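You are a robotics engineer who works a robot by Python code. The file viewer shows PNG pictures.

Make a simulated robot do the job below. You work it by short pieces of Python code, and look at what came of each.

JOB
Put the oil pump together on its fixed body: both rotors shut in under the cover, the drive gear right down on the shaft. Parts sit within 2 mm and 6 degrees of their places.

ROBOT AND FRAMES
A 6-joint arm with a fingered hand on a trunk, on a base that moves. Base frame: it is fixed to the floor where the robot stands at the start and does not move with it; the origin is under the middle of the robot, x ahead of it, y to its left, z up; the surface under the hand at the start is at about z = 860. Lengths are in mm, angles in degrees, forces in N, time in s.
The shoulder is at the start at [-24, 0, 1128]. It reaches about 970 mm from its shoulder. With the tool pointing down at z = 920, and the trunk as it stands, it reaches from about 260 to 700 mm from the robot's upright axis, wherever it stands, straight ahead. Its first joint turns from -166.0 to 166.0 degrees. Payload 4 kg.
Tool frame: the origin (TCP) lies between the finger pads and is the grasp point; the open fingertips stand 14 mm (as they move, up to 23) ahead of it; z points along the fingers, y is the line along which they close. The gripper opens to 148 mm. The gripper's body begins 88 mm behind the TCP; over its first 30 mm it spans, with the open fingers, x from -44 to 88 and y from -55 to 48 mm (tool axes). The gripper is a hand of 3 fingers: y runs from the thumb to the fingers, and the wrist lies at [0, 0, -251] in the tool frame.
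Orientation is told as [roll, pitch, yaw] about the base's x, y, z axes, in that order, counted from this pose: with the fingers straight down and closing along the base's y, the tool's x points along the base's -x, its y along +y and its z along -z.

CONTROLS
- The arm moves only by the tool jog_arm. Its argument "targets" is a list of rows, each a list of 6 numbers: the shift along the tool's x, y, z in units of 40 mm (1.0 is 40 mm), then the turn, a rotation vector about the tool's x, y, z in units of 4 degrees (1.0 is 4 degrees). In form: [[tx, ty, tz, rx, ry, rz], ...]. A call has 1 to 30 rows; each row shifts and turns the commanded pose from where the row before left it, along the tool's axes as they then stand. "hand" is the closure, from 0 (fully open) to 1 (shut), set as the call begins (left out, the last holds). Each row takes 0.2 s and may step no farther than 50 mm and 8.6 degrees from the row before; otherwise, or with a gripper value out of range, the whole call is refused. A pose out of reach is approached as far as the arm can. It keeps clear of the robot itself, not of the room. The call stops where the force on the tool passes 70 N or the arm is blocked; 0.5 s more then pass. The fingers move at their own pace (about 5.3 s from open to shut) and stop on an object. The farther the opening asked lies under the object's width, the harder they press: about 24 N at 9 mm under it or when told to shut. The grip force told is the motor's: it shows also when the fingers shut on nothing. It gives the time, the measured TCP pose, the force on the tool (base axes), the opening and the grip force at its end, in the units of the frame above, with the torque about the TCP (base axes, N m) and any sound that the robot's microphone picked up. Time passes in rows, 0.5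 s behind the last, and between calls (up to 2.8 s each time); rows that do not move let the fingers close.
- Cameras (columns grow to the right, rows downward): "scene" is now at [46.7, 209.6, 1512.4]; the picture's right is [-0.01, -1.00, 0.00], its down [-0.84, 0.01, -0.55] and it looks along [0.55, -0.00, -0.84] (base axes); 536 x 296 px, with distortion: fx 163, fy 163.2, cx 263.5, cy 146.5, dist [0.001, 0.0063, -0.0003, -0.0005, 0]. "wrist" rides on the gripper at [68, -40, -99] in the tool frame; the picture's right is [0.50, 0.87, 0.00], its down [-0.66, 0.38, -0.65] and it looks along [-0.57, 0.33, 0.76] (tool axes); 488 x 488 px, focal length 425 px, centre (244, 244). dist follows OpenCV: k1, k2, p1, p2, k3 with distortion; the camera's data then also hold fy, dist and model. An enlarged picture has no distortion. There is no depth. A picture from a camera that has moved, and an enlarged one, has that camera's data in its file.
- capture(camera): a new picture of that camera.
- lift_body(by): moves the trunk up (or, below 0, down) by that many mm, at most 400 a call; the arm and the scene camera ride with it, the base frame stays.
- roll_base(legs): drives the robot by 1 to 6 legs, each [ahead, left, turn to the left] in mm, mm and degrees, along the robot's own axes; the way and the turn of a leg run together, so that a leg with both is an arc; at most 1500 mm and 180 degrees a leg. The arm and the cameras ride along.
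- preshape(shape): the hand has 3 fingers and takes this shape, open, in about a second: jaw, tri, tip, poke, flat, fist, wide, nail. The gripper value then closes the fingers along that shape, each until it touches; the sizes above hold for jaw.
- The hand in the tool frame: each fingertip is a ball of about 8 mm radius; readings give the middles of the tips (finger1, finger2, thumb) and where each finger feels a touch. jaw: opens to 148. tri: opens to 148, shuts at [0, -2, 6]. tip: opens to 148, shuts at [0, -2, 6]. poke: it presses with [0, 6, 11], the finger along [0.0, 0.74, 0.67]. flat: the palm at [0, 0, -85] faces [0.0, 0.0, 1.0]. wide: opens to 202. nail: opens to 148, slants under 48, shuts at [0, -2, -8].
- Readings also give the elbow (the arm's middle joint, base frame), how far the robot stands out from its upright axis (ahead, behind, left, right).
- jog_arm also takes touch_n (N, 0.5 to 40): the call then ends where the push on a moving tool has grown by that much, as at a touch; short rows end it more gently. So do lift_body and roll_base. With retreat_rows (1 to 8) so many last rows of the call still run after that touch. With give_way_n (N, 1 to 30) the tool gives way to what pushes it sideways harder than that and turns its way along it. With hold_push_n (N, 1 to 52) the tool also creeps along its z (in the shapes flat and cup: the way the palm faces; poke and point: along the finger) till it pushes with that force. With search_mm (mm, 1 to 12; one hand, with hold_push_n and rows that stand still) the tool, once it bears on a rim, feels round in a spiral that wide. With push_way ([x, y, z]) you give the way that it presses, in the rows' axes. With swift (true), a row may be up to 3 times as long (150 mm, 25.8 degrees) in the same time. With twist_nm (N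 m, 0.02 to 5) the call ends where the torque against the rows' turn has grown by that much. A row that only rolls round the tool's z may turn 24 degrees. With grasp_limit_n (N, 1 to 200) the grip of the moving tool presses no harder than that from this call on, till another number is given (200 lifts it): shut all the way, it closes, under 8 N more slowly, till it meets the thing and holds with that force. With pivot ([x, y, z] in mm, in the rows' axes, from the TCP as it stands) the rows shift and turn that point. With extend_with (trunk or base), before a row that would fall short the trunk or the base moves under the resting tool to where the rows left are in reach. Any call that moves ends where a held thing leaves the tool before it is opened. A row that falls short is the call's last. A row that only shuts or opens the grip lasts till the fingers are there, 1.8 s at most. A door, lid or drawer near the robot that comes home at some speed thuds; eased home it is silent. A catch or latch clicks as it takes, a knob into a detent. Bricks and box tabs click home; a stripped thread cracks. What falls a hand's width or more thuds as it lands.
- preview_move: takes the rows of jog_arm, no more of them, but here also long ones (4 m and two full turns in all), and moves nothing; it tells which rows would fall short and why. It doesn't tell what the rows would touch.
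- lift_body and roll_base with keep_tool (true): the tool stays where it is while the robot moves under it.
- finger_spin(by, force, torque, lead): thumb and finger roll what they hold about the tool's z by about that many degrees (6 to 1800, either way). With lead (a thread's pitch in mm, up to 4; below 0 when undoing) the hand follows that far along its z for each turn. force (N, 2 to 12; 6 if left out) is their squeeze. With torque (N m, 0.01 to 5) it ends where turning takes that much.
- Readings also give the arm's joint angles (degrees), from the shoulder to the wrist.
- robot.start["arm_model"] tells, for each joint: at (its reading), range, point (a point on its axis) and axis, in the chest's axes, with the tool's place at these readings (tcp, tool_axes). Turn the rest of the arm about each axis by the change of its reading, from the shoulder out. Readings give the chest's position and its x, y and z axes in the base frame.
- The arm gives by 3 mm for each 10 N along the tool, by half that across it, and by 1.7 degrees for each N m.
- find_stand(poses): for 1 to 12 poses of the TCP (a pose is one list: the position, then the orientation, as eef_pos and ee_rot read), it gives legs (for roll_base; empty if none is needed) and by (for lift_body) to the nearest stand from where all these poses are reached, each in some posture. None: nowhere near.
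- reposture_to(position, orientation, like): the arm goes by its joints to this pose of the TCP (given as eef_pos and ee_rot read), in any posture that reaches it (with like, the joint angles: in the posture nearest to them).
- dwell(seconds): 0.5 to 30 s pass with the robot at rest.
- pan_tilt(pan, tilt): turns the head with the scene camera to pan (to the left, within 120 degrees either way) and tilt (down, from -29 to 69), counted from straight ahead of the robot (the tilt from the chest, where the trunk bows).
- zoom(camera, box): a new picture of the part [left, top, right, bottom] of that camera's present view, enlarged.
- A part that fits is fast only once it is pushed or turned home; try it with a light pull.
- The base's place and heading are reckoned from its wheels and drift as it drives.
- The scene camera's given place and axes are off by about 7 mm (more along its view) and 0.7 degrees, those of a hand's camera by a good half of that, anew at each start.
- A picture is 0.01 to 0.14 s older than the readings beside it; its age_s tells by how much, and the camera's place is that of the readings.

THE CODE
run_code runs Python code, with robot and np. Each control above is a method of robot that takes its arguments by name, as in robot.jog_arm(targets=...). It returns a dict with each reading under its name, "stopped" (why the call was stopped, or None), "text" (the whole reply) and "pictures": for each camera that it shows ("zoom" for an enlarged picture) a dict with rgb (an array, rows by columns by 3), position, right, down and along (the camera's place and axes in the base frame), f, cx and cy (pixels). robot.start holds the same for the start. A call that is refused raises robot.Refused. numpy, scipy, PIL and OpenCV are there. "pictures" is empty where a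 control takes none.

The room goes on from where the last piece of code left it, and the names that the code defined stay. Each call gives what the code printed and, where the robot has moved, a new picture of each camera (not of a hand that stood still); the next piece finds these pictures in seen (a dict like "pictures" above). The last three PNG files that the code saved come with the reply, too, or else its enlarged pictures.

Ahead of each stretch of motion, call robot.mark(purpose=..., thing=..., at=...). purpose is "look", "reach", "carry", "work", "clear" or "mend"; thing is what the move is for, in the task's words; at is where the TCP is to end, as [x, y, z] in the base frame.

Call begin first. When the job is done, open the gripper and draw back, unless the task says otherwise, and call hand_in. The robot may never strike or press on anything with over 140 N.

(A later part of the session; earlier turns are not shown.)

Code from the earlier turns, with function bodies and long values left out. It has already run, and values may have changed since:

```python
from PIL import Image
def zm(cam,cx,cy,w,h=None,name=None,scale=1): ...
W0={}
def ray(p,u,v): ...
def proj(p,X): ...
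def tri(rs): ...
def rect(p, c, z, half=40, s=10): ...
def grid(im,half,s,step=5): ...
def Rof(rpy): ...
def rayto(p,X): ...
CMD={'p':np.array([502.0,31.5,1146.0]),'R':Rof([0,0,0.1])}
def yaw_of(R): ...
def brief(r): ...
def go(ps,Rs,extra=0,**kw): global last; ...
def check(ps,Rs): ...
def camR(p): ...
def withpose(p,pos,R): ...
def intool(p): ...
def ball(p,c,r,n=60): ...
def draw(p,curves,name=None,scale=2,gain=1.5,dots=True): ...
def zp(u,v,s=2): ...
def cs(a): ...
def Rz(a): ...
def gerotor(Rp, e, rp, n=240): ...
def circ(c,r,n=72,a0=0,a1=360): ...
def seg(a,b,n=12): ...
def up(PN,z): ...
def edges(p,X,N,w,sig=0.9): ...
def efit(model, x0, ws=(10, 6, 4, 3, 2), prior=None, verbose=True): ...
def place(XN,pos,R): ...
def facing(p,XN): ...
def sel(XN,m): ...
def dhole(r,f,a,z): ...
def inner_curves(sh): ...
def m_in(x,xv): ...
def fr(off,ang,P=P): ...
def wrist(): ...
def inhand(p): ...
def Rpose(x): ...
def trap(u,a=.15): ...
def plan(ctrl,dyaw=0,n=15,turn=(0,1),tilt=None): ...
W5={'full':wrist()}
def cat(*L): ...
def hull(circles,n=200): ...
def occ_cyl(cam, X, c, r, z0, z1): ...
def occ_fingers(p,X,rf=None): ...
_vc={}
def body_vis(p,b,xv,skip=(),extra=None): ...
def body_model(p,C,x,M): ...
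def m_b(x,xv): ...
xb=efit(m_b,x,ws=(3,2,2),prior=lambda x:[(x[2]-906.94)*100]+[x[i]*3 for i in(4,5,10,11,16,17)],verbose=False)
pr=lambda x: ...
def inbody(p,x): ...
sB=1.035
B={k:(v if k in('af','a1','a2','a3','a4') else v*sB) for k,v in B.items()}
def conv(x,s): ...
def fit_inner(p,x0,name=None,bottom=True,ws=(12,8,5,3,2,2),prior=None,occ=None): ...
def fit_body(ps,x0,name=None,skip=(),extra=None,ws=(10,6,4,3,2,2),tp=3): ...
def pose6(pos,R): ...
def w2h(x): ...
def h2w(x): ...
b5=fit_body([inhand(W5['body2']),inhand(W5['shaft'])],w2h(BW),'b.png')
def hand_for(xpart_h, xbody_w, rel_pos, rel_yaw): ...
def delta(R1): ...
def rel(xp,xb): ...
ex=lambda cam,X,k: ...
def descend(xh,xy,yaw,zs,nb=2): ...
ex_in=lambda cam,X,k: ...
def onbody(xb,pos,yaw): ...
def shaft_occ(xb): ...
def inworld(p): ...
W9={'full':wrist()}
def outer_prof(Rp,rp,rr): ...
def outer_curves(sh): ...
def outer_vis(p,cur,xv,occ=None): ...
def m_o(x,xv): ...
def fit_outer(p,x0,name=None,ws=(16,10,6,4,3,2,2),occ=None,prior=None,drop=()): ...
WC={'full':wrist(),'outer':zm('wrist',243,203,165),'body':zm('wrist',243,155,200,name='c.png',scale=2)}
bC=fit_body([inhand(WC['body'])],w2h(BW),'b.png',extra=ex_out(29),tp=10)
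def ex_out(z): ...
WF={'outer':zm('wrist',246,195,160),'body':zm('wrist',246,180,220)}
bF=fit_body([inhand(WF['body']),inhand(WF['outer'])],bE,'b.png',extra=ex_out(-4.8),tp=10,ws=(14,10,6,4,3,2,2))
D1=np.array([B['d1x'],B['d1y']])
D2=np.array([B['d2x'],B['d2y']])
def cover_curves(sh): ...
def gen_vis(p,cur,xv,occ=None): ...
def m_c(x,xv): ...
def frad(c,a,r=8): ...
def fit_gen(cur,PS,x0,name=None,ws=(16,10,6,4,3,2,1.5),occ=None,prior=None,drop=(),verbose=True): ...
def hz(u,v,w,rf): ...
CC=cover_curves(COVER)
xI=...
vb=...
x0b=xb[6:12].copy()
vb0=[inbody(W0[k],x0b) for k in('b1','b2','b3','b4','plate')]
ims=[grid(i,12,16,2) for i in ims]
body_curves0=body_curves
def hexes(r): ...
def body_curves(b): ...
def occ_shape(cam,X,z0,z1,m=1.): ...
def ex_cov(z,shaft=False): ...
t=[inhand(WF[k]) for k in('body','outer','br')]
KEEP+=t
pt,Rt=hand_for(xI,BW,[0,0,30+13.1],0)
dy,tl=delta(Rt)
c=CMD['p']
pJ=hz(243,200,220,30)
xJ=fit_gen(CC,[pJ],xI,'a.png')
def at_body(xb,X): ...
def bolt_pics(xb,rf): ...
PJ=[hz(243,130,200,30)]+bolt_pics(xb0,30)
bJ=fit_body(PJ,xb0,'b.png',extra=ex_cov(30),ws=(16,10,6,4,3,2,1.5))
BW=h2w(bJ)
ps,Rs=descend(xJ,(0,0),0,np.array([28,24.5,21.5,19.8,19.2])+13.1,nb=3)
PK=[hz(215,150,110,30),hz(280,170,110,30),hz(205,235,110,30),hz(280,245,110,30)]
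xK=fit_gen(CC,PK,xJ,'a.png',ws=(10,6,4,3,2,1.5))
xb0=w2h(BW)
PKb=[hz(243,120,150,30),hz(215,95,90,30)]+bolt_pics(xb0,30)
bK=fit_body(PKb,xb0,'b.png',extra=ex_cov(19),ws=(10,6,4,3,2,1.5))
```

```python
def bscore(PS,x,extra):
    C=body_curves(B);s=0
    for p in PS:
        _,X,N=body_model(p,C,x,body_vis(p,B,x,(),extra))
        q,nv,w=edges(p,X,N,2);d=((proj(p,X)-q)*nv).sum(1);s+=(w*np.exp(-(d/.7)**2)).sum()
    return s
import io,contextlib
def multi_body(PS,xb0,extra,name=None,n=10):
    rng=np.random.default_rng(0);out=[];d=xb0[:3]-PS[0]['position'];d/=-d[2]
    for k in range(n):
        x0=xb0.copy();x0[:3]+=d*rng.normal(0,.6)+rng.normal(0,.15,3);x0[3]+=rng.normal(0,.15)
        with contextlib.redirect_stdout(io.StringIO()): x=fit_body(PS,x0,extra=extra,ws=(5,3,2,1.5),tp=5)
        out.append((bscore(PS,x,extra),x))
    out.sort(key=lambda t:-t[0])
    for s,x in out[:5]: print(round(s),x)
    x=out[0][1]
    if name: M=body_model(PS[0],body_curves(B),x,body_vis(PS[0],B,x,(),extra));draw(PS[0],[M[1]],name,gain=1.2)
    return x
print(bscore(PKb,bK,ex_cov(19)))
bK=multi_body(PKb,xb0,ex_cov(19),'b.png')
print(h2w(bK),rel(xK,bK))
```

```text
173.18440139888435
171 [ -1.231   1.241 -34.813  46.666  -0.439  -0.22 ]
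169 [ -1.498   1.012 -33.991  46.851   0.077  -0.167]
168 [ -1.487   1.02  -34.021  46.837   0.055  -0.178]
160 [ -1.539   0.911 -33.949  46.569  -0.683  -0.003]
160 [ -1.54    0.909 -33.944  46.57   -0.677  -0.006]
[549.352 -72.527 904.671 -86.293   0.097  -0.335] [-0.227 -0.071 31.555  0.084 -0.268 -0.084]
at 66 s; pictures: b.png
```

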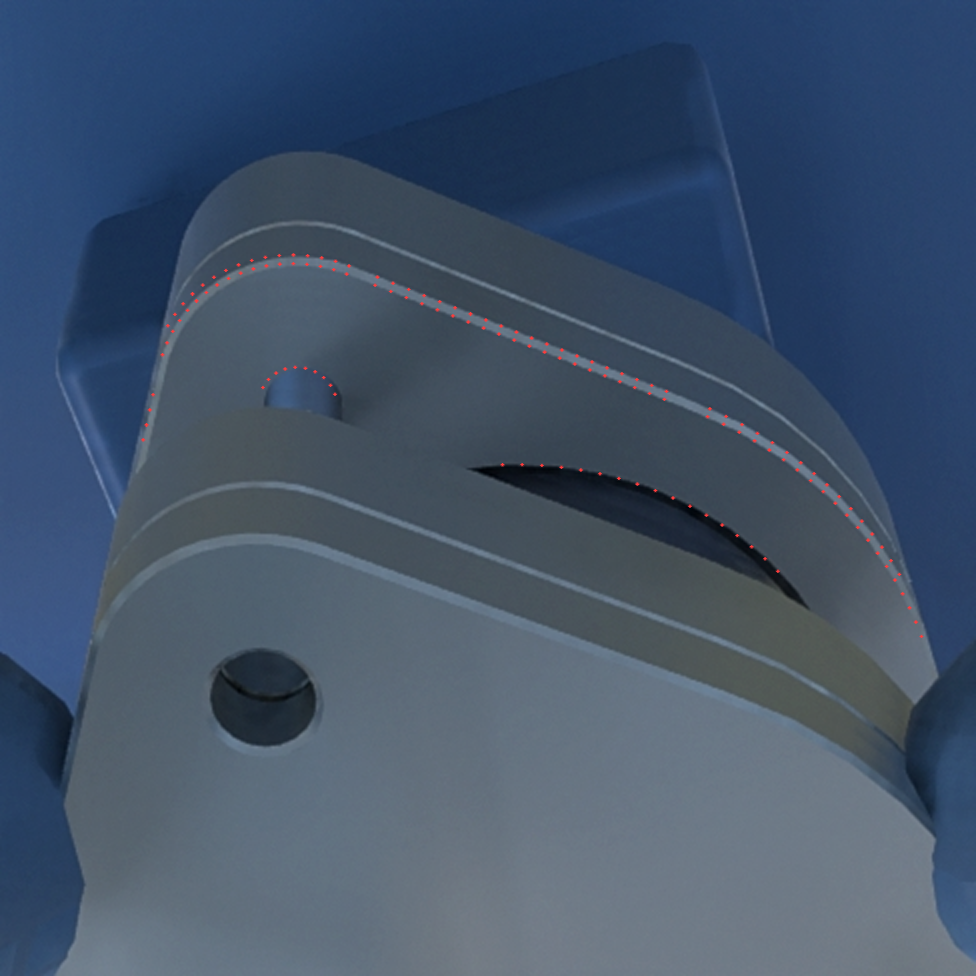

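```python
e0=ex_cov(19);e1=lambda cam,X,k: e0(cam,X,k)|k.startswith('hex')
d=bK[:3]-PKb[0]['position'];d/=-d[2]
for dz in (.6,1.2,1.8):
    x0=bK.copy();x0[:3]+=d*dz+np.array([-.5,.866,0])*.2;x0[4:]=xb0[4:]
    for e in (e1,e0):
        with contextlib.redirect_stdout(io.StringIO()): x=fit_body(PKb,x0,extra=e,ws=(3,2,1.5),tp=10)
        print(round(bscore(PKb,x,e1)),round(bscore(PKb,x,e0)),x,rel(xK,x))
        if bscore(PKb,x,e0)>bscore(PKb,bK,e0): best=x
bK2=best
ims=[draw(p,[body_model(p,body_curves(B),bK2,body_vis(p,B,bK2,(),e0))[1]],scale=1.3,gain=1.2) for p in PKb];Image.fromarray(np.hstack(ims)).save('b.png')
```

```text
196 196 [ -0.779   1.68  -36.07   46.495  -0.626  -0.513] [-0.822 -0.252 32.81   0.256  0.074 -0.019]
196 196 [ -0.779   1.68  -36.07   46.495  -0.626  -0.513] [-0.822 -0.252 32.81   0.256  0.074 -0.019]
196 196 [ -0.78    1.68  -36.067  46.496  -0.626  -0.514] [-0.821 -0.252 32.808  0.255  0.075 -0.018]
196 196 [ -0.78    1.68  -36.067  46.496  -0.626  -0.514] [-0.821 -0.252 32.808  0.255  0.075 -0.018]
196 196 [ -0.783   1.68  -36.056  46.496  -0.627  -0.514] [-0.819 -0.254 32.796  0.256  0.075 -0.019]
196 196 [ -0.783   1.68  -36.056  46.496  -0.627  -0.514] [-0.819 -0.254 32.796  0.256  0.075 -0.019]
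at 66 s; pictures: b.png
```

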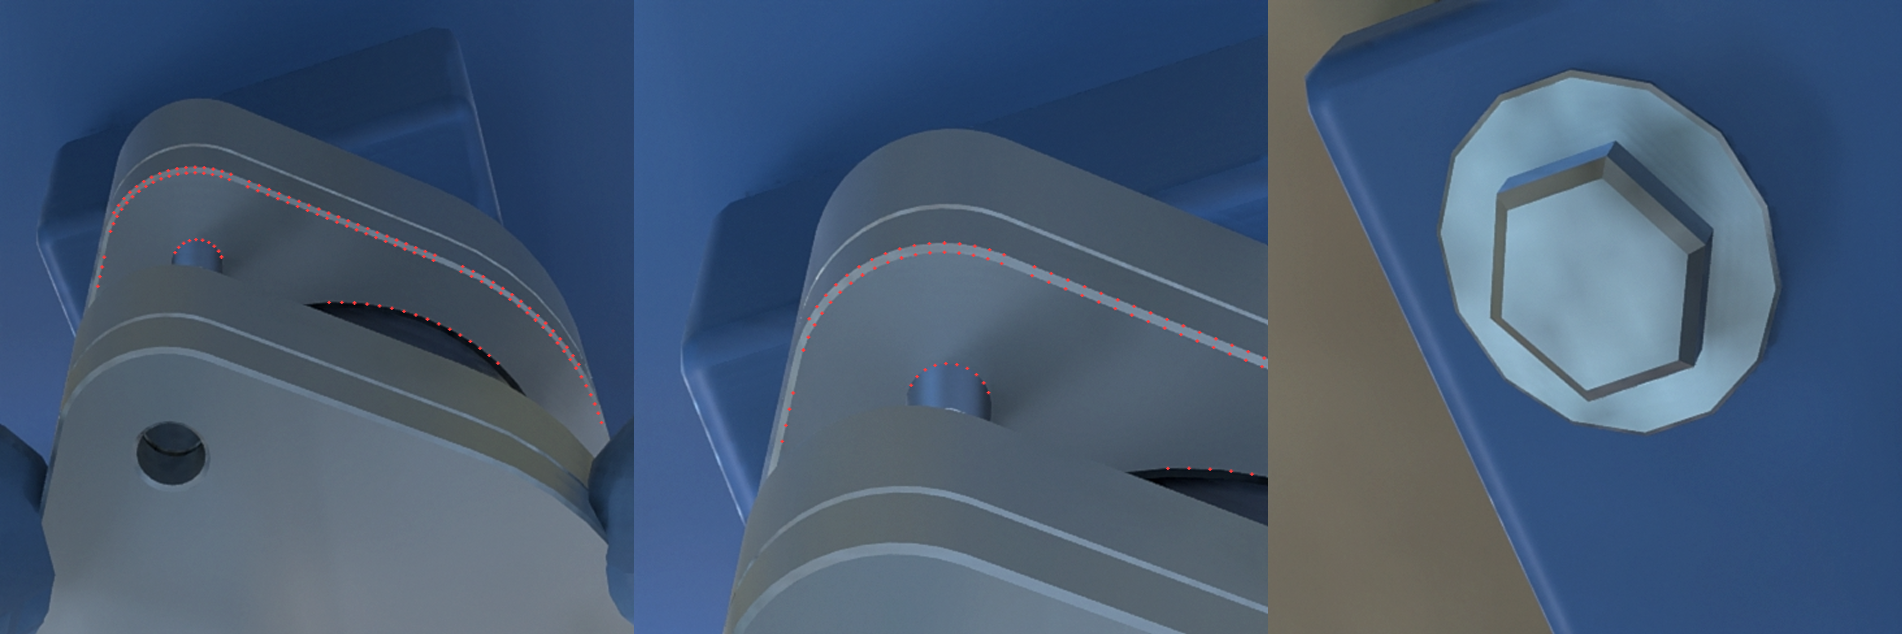

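```python
_vc.clear()
bK3=fit_body(PKb,bK2,extra=e0,ws=(5,3,2,1.5),tp=5);print(bscore(PKb,bK3,e0),h2w(bK3),rel(xK,bK3))
ims=[draw(p,[body_model(p,body_curves(B),x,body_vis(p,B,x,(),e0))[1] for x in (bK2,bK3)],scale=1.3,gain=1.2) for p in PKb];Image.fromarray(np.hstack(ims)).save('b.png')
```

```text
fit [ -0.724   1.723 -36.191  46.571  -0.477  -0.639] 
 sd [0.039 0.016 0.13  0.032 0.037 0.042] med 0.25 n 264
215.37667612234162 [549.378 -73.227 903.294 -86.391  -0.183  -0.022] [-0.78  -0.235 32.935  0.182  0.063  0.176]
at 66 s; pictures: b.png
```

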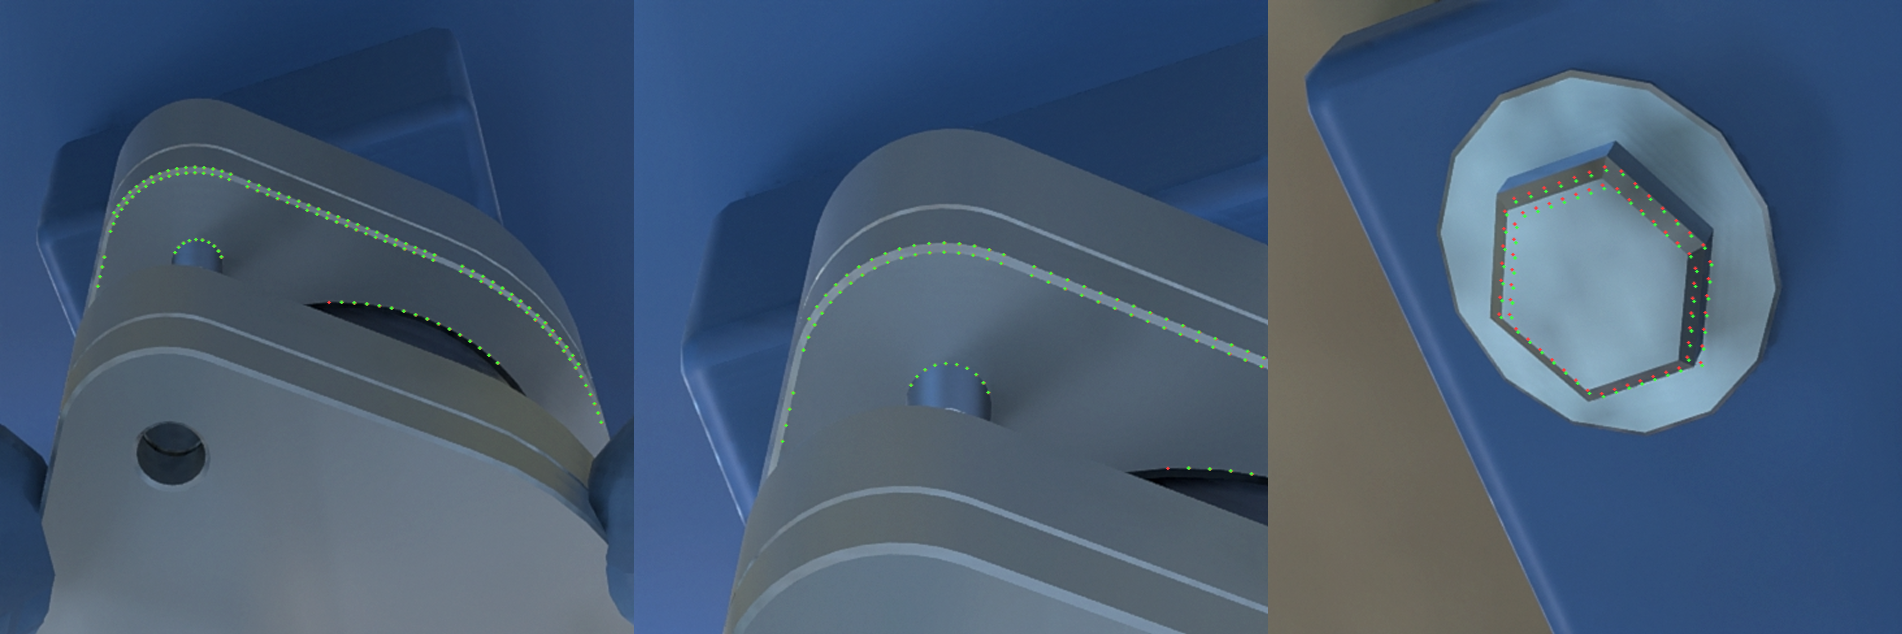

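```python
bKm=bK*.4+bK2*.6;print(rel(xK,bKm))
BW=h2w(bKm);BW[4:]=0
zb=[18.7,17.9,17.1,16.3,15.3,13.8,11.8,10,8.7,7.8,7,6.2,5.4,4.6,3.6,2.5,1.5,.7,0,-.6,-1.2,-1.8,-2.4,-3,-3.6]
ps,Rs=descend(xK,(0,0),0,np.array(zb)+13.1,nb=1)
r=go(ps,Rs,touch_n=7)
f=wrist()
if r['stopped']: CMD['p'][2]=(r['eef_pos'][2]+f['position'][2]-99.3)/2
pL=hz(243,185,250,30);draw(pL,[],'a.png',gain=1.3);
zm('scene',357,146,30,18,name='b.png',scale=2);
```

```text
[-0.582 -0.179 32.3    0.187 -0.062 -0.045]
time: 72.0
eef_pos: [547.5, -72.9, 921.0]
ee_rot: [0.9, 0.4, -133.5]
contact_force: [0.1, 0.0, 1.4]
torque: [0.04, 0.05, 0.0]
grip_width: 45.1
finger_force: 16.4
shape: jaw
fingertips: [[27.1, 15.3, 5.2], [-25.4, 14.9, 6.2], [-0.4, -29.5, 4.9]]
touch: [[21.7, 12.8, 4.7], [-20.2, 14.4, 6.2], [1.0, -24.2, 5.7]]
joint angles: [26.3, 29.9, 0.0, 102.0, 5.3, 40.5, 13.3]
elbow: [317.6, 52.2, 1404.8]
joints allow a turn about the tool's z of: [160.0, -180.0]
trunk travel left (down, up): [-277.0, 40.0]
robot x, y, heading: [110.0, 152.1, 0.1]
stands out: [508.0, 277.0, 335.0, 293.0]
chest position: [54.6, 151.2, 1130.7]
chest axes: [[0.9915, 0.0, -0.1301], [-0.0001, 1.0, -0.0001], [0.1301, 0.0001, 0.9915]]
head pan, tilt: [-0.3, 56.9]
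stopped in row 25: the force on the tool changed by as much as was asked; the commanded pose now lies on the row's line, as far along as the tool got
CMD [547.408 -73.095 916.659] -133.14535068643968
at 72 s; pictures: scene, wrist, a.png, b.png
```

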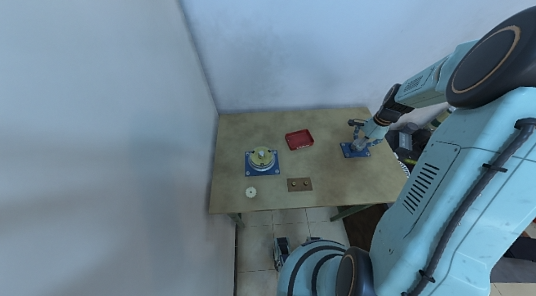

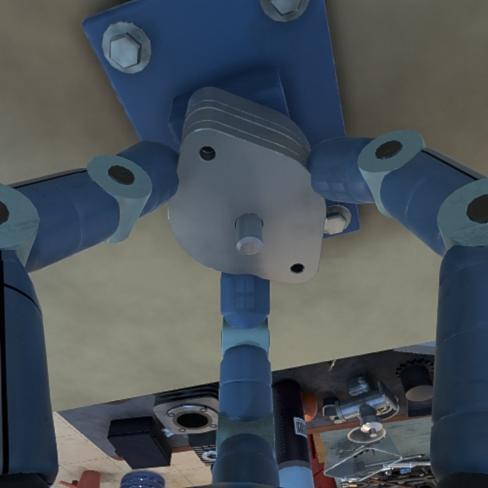

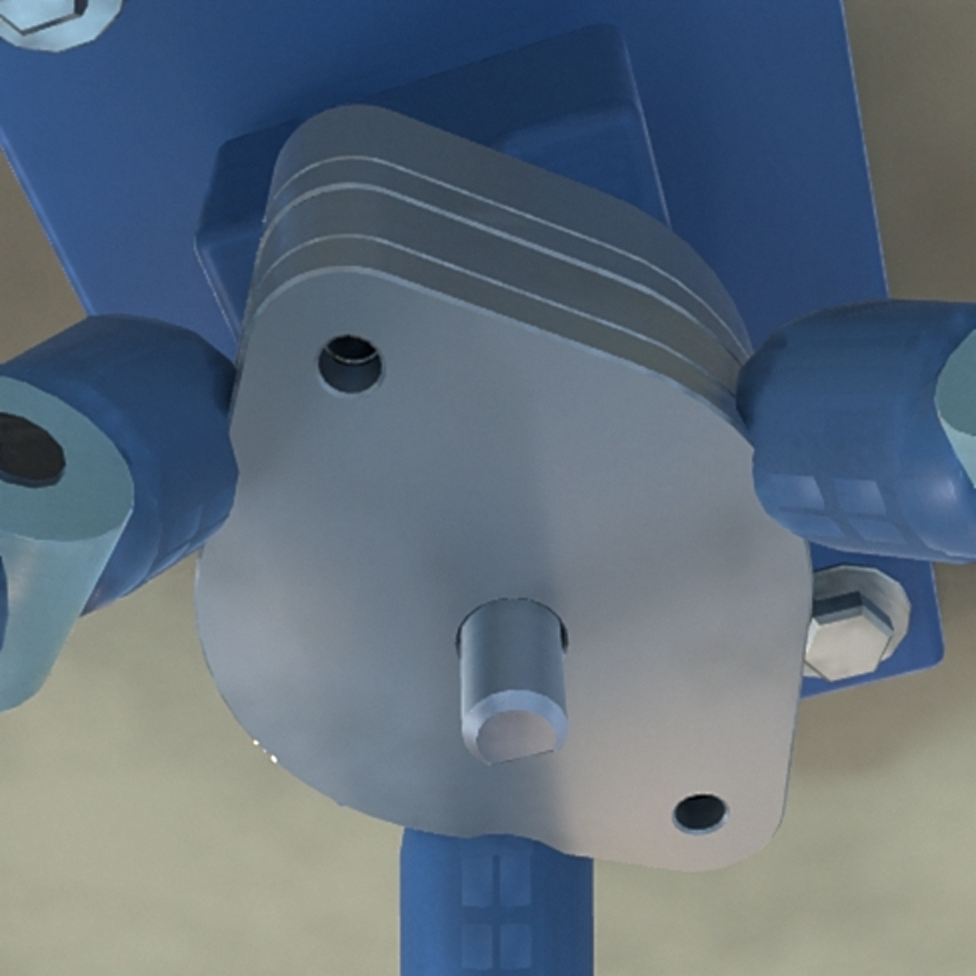

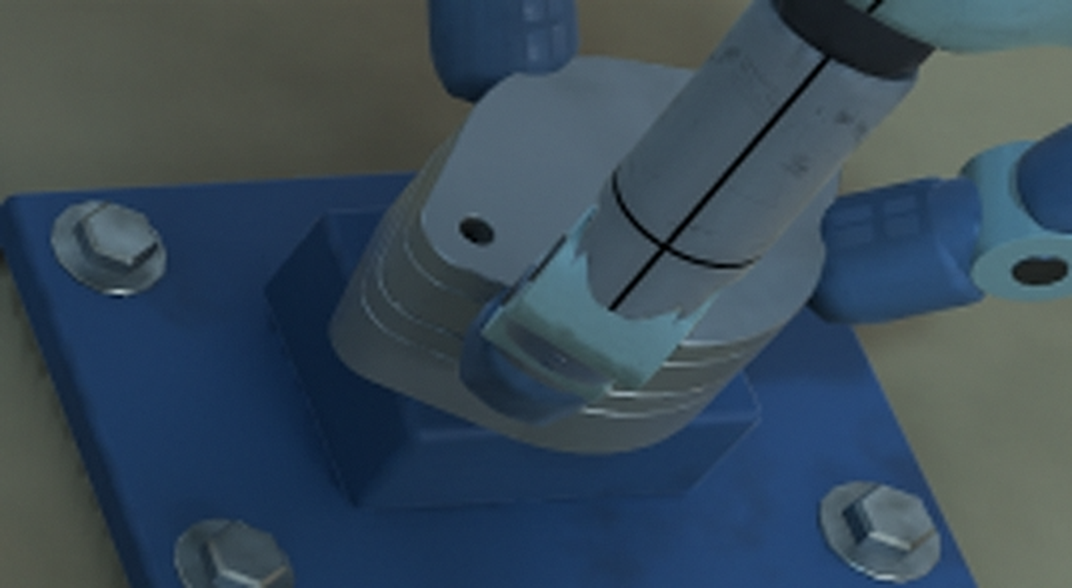

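```python
_vc.clear()
def ex_cov2(cam,X,k):
    if k in('st','st2'): return np.zeros(len(X),bool)
    if k.startswith('hex'): return occ_shape(cam,X,-18,13.1)
    return np.full(len(X),k!='out2')
xb0=w2h(BW)
PL=[hz(215,150,110,30),hz(280,170,110,30),hz(205,235,110,30),hz(280,245,110,30)]
xL=fit_gen(CC,PL,xK,None,ws=(10,6,4,3,2,1.5),occ=shaft_occ(xb0),drop=(4,))
xb0=onbody(xL,[0,0,-13.1],0)
PLb=[pL,hz(249,236,85,30)]+bolt_pics(xb0,30)+[hz(335,220,85,30)]+PL[:2]
bL=fit_body(PLb,xb0,'a.png',extra=ex_cov2,ws=(8,5,3,2,1.5));print(h2w(bL),rel(xL,bL))
Image.fromarray(grid(rect(W9['gear'],(350,404),868,28,16),28,16,4)).save('b.png')
SG=zm('scene',251,192,34,19)
Image.fromarray(grid(rect(SG,(357,409),866,28,16),28,16,4)).save('c.png')
```

```text
fit [-2.151  0.619 -1.842 46.068 -1.258 -0.154] 
 sd [0.027 0.017 0.044 0.029 0.033 0.059] med 0.29 n 278
fit [ -1.351   0.648 -16.247  46.906  -0.947  -0.409] 
 sd [0.012 0.007 0.02  0.017 0.013 0.015] med 0.28 n 429
[549.012 -72.564 903.772 -86.24    0.31    0.238] [-0.671  0.326 14.408 -0.835 -0.026  0.401]
at 72 s; pictures: a.png, b.png, c.png
```

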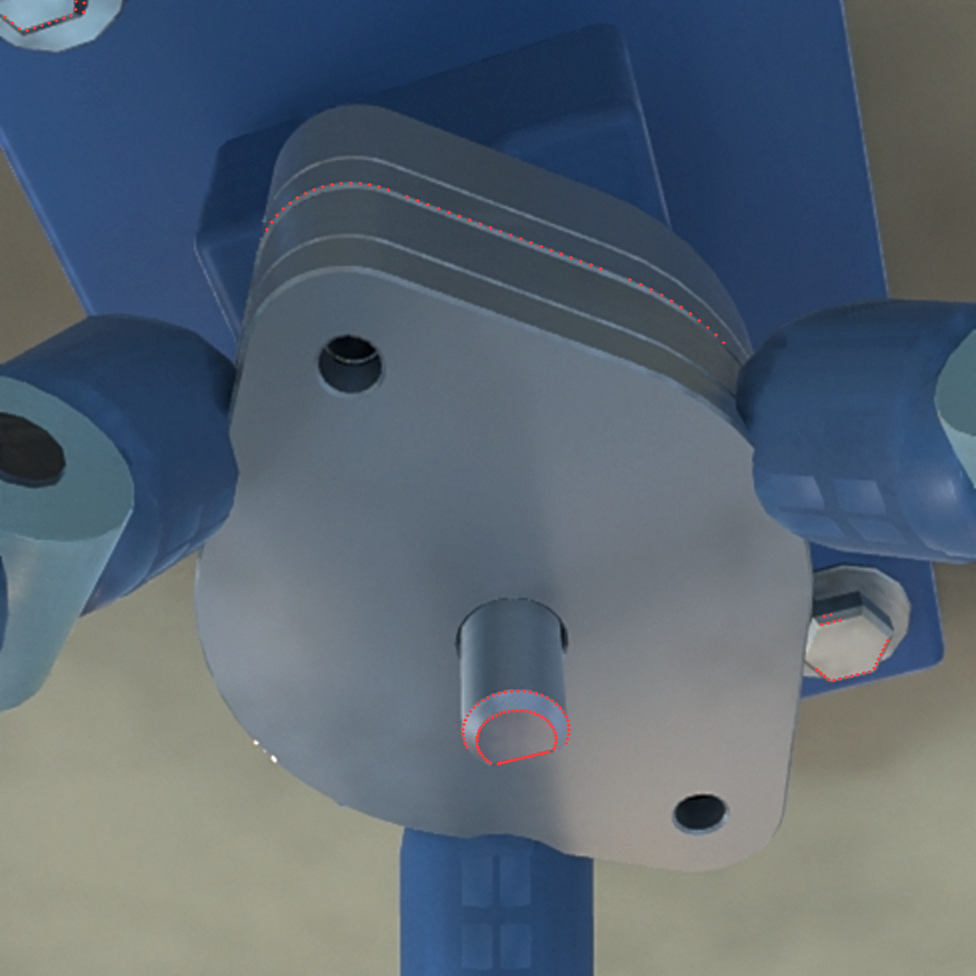

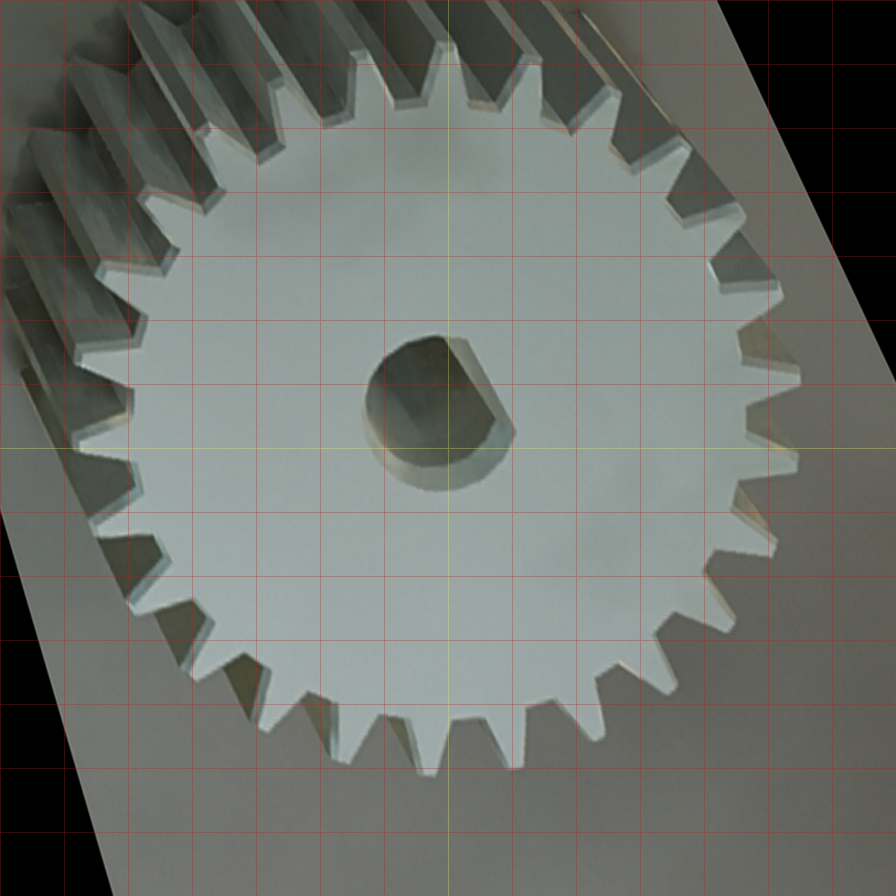

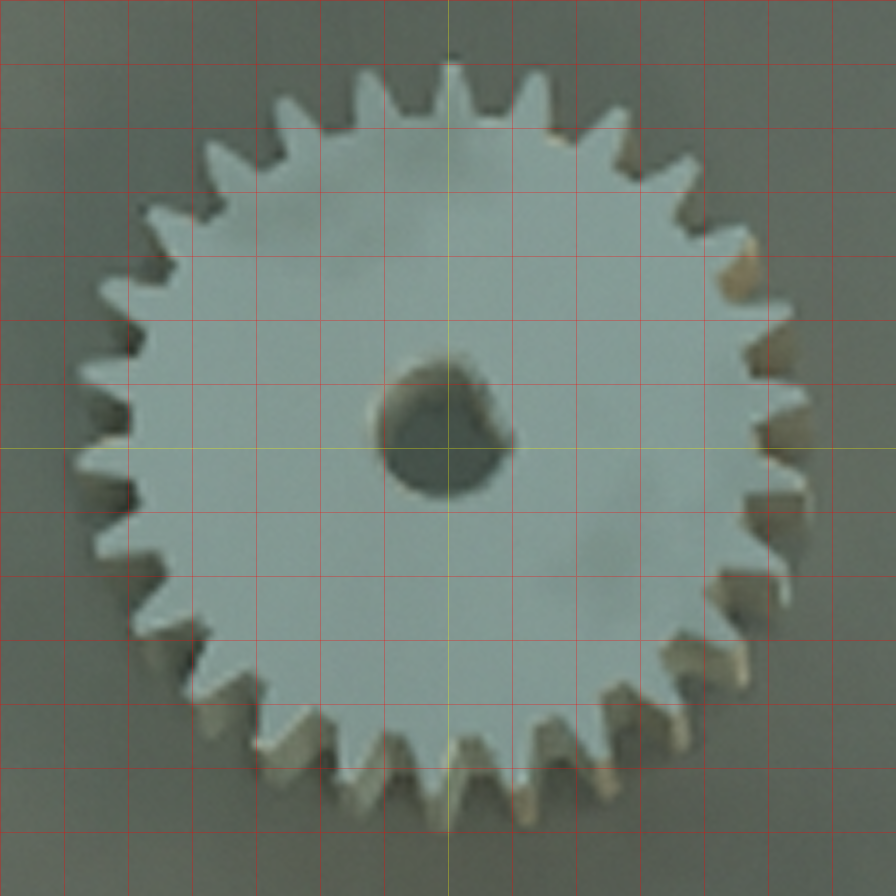

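```python
robot.mark(purpose='clear',thing='cover',at=(CMD['p']+[0,0,45]).tolist())
go([],[],extra=2,hand=0.585)
_vc.clear()
PM=[hz(215,140,110,38),hz(280,170,110,38),hz(210,235,110,38),hz(280,245,110,38)]
def gscore(cur,PS,x,occ,drop):
    s=0
    for p in PS:
        for i,(c,k) in enumerate(zip(cur,gen_vis(p,cur,x,occ))):
            if i in drop or not k.any(): continue
            X,N=sel(place(c,x[:3],Rpose(x)),k);q,nv,w=edges(p,X,N,2);d=((proj(p,X)-q)*nv).sum(1);s+=(w*np.exp(-(d/.7)**2)).sum()
    return s
def multi_gen(cur,PS,xs,name=None,occ=None,drop=(),n=10,sd=.5):
    rng=np.random.default_rng(1);out=[];d=xs[:3]-PS[0]['position'];d/=-d[2]
    for k in range(n):
        x0=xs.copy();x0[:3]+=(d*rng.normal(0,sd)+rng.normal(0,.15,3))*(k>0);x0[3]+=rng.normal(0,.2)*(k>0)
        x=fit_gen(cur,PS,x0,ws=(4,3,2,1.5),occ=occ,drop=drop,verbose=False);out.append((gscore(cur,PS,x,occ,drop),x))
    out.sort(key=lambda t:-t[0])
    for s,x in out[:4]: print(round(s),x)
    return fit_gen(cur,PS,out[0][1],name,ws=(1.5,),occ=occ,drop=drop)
xM=multi_gen(CC,PM,onbody(bL,[0,0,13.1],0),'a.png',occ=shaft_occ(bL),drop=(4,))
PMb=[hz(243,185,250,38),hz(249,236,85,38)]+bolt_pics(bL,38)+[hz(335,220,85,38)]+PM[:2]
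bM=multi_body(PMb,bL,ex_cov2,n=5);print(h2w(bM),rel(xM,bM))
zm('scene',357,146,30,18,name='b.png',scale=2);
```

```text
time: 73.1
eef_pos: [547.5, -72.9, 919.7]
ee_rot: [0.9, 0.4, -133.5]
contact_force: [0.2, 0.2, 0.1]
mean force: [0.17, 0.14, 0.8]
torque: [0.02, 0.01, -0.01]
grip_width: 62.2
finger_force: 0.1
shape: jaw
fingertips: [[34.1, 19.4, 5.7], [-34.5, 19.6, 6.3], [0.6, -39.1, 5.6]]
joint angles: [26.3, 29.9, 0.0, 102.1, 5.3, 40.4, 13.3]
elbow: [318.5, 53.4, 1402.9]
joints allow a turn about the tool's z of: [160.0, -180.0]
trunk travel left (down, up): [-277.0, 40.0]
robot x, y, heading: [110.0, 152.1, 0.1]
stands out: [513.0, 276.0, 335.0, 298.0]
chest position: [54.7, 151.1, 1130.7]
chest axes: [[0.9915, 0.0001, -0.1302], [-0.0001, 1.0, 0.0], [0.1302, 0.0, 0.9915]]
head pan, tilt: [-0.3, 56.9]
CMD [547.408 -73.095 920.   ] -133.14535068643968
205 [-2.015  0.775 -1.498 46.011 -1.342 -0.492]
147 [-1.923  0.615 -1.697 46.605 -0.927 -0.674]
138 [-1.961  0.645 -1.654 46.509 -1.117 -0.633]
137 [-1.95   0.656 -1.708 46.513 -1.278 -0.666]
fit [-2.018  0.771 -1.49  46.012 -1.347 -0.49 ] 
 sd [0.021 0.016 0.037 0.033 0.033 0.053] med 0.44 n 369
301 [ -1.385   0.66  -15.609  46.906  -1.002  -0.436]
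299 [ -1.392   0.657 -15.598  46.907  -0.999  -0.437]
298 [ -1.395   0.656 -15.588  46.911  -0.989  -0.445]
296 [ -1.392   0.659 -15.595  46.91   -0.992  -0.44 ]
296 [ -1.397   0.657 -15.585  46.914  -0.986  -0.444]
[549.036 -72.547 904.41  -86.24    0.328   0.296] [-0.458  0.291 14.123 -0.893 -0.276  0.215]
at 73 s; pictures: scene, wrist, a.png, b.png
```

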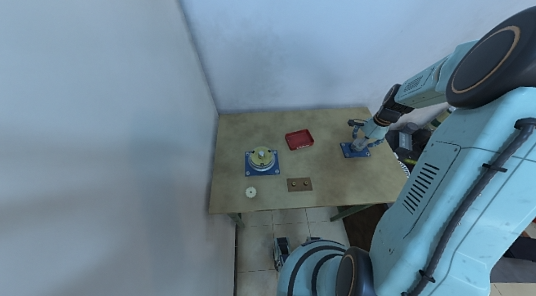

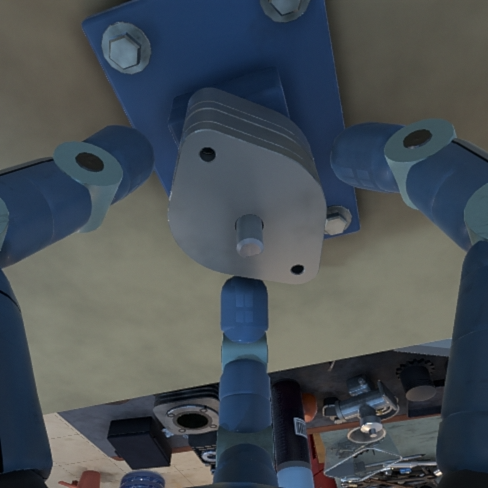

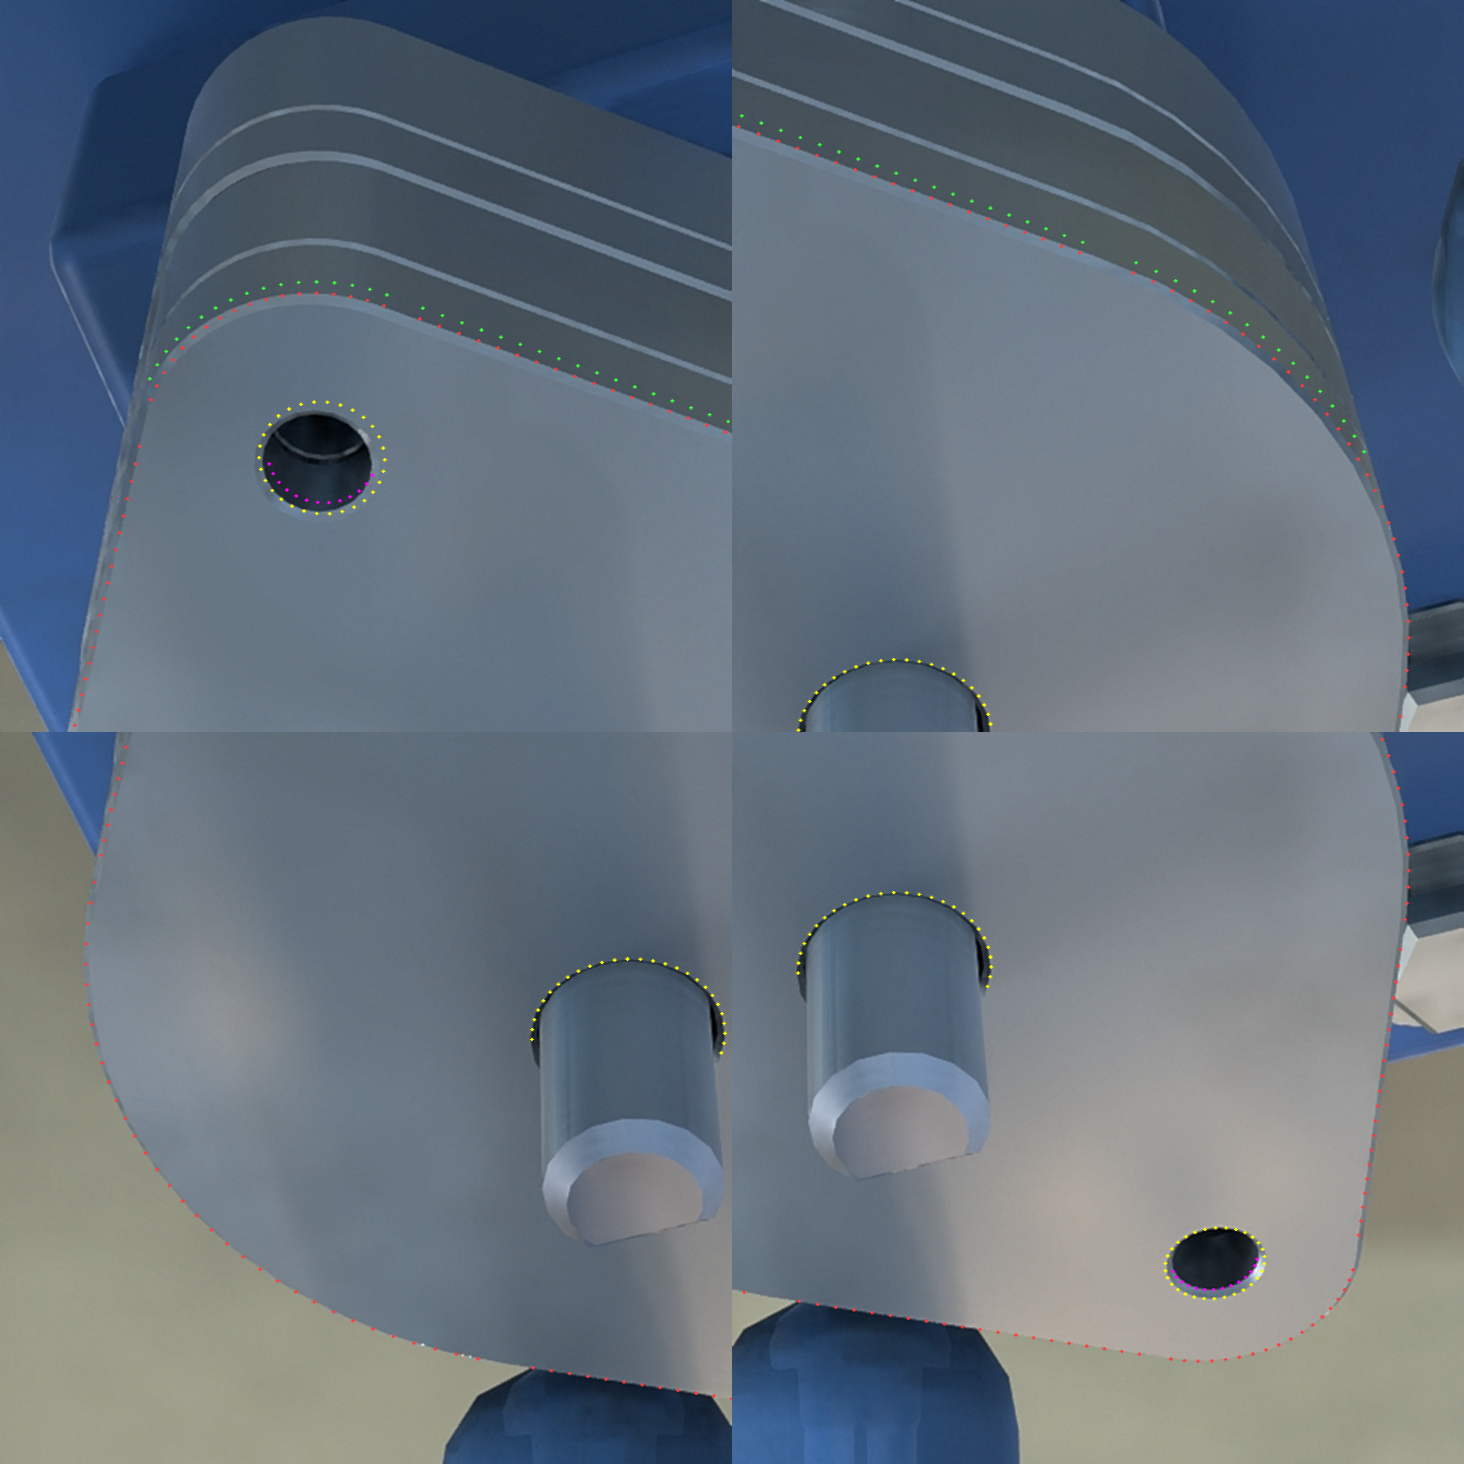

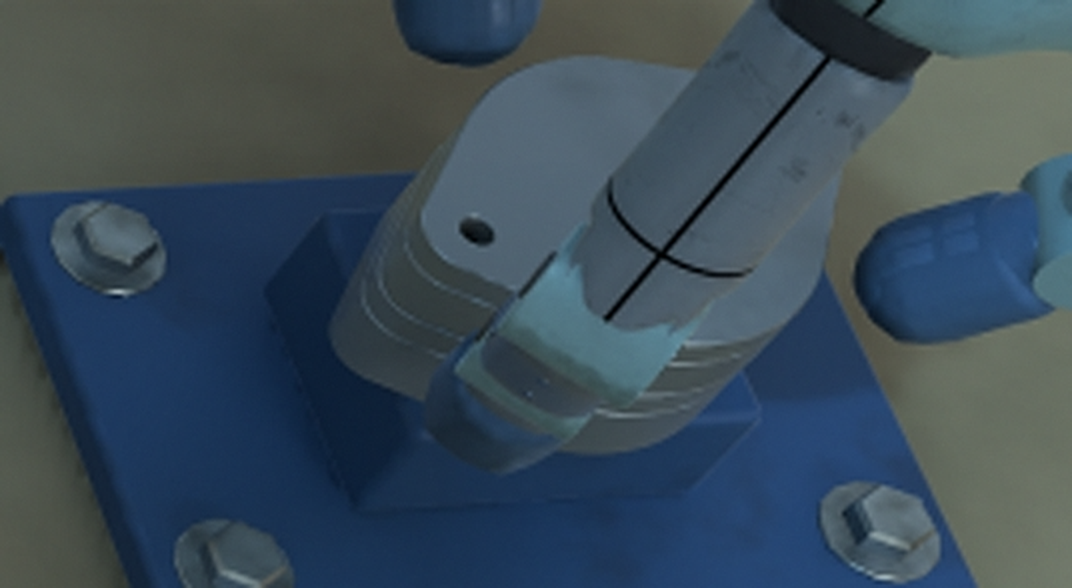

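```python
d=xM[:3]-PM[0]['position'];d/=-d[2]
x0=xM.copy();x0[:3]+=d*.9+np.array([.13,.07,0]);x0[3]=46.3;x0[4:]=[-.8,-.4]
xM=multi_gen(CC,PM,x0,'c.png',occ=shaft_occ(bL),drop=(4,),n=6,sd=.3);print(rel(xM,bM))
c=CMD['p'];pt=np.array([352.2,405,910.])
dy,tl=delta(Rof([0,0,-108.3]));print(dy,tl)
ps,Rs=plan([c+[0,0,70],c+[-4,10,100],[355,380,1010],pt+[0,0,65],pt],dy,n=28,turn=(.2,.85),tilt=tl)
print(np.array(ps).round(0).tolist());check(ps,Rs)
if abs(rel(xM,bM)[2]-13.1)<.8:
    robot.mark(purpose='reach',thing='drive gear',at=[352.2,405,874])
    go(ps,Rs)
    WN={'gear':zm('wrist',243,160,150,name='a.png',scale=2)}
    pN=inworld(WN['gear']);pN['rf']=39
    Image.fromarray(grid(rect(pN,(352,404.5),868,28,16),28,16,4)).save('b.png')
```

```text
307 [-1.253  1.153 -2.358 46.657 -0.958 -0.502]
307 [-1.256  1.153 -2.353 46.655 -0.964 -0.504]
307 [-1.254  1.153 -2.358 46.656 -0.958 -0.503]
306 [-1.253  1.153 -2.359 46.657 -0.958 -0.505]
fit [-1.251  1.155 -2.362 46.66  -0.956 -0.505] 
 sd [0.015 0.01  0.027 0.018 0.028 0.035] med 0.23 n 406
[ 0.353  0.009 13.252 -0.246 -0.02  -0.081]
24.847665275159 [np.float64(-0.27226125309030513), np.float64(0.6813547832405484), 0]
[[547.0, -73.0, 925.0], [547.0, -73.0, 932.0], [547.0, -72.0, 939.0], [546.0, -70.0, 947.0], [544.0, -66.0, 956.0], [542.0, -59.0, 964.0], [537.0, -48.0, 972.0], [531.0, -33.0, 979.0], [522.0, -12.0, 986.0], [511.0, 14.0, 991.0], [498.0, 45.0, 995.0], [483.0, 81.0, 998.0], [466.0, 120.0, 999.0], [449.0, 161.0, 999.0], [432.0, 202.0, 997.0], [416.0, 242.0, 994.0], [401.0, 279.0, 989.0], [388.0, 311.0, 983.0], [377.0, 338.0, 977.0], [369.0, 360.0, 969.0], [362.0, 377.0, 961.0], [358.0, 389.0, 953.0], [355.0, 396.0, 944.0], [353.0, 401.0, 936.0], [353.0, 403.0, 928.0], [352.0, 405.0, 921.0], [352.0, 405.0, 915.0], [352.0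, 405.0, 910.0]]
max step 44.58910620580808 1.6068840095827301
every row is in reach
fingertips at the last pose, as now bent (base frame): [[383.0, 431.0, 903.0], [361.0, 366.0, 903.0], [316.0, 417.0, 903.0]]
time: 79.0
eef_pos: [353.2, 405.1, 909.0]
ee_rot: [0.1, -0.2, -108.6]
contact_force: [0.0, -1.0, 0.2]
torque: [0.02, 0.0, 0.01]
grip_width: 62.2
finger_force: 0.1
shape: jaw
fingertips: [[34.3, 18.6, 6.1], [-34.5, 19.6, 6.3], [0.6, -39.1, 5.6]]
joint angles: [-44.3, 18.4, 0.0, 130.5, -12.2, 26.4, 73.6]
elbow: [238.5, 257.9, 1454.8]
joints allow a turn about the tool's z of: [100.0, -240.0]
trunk travel left (down, up): [-277.0, 40.0]
robot x, y, heading: [110.0, 152.1, 0.1]
stands out: [307.0, 276.0, 361.0, 260.0]
chest position: [54.7, 151.2, 1130.7]
chest axes: [[0.9915, 0.0001, -0.1302], [-0.0001, 1.0, -0.0001], [0.1302, 0.0001, 0.9915]]
head pan, tilt: [-0.3, 56.9]
CMD [352.2 405.  910. ] -108.29999999999993
at 79 s; pictures: scene, wrist, c.png, a.png, b.png
```

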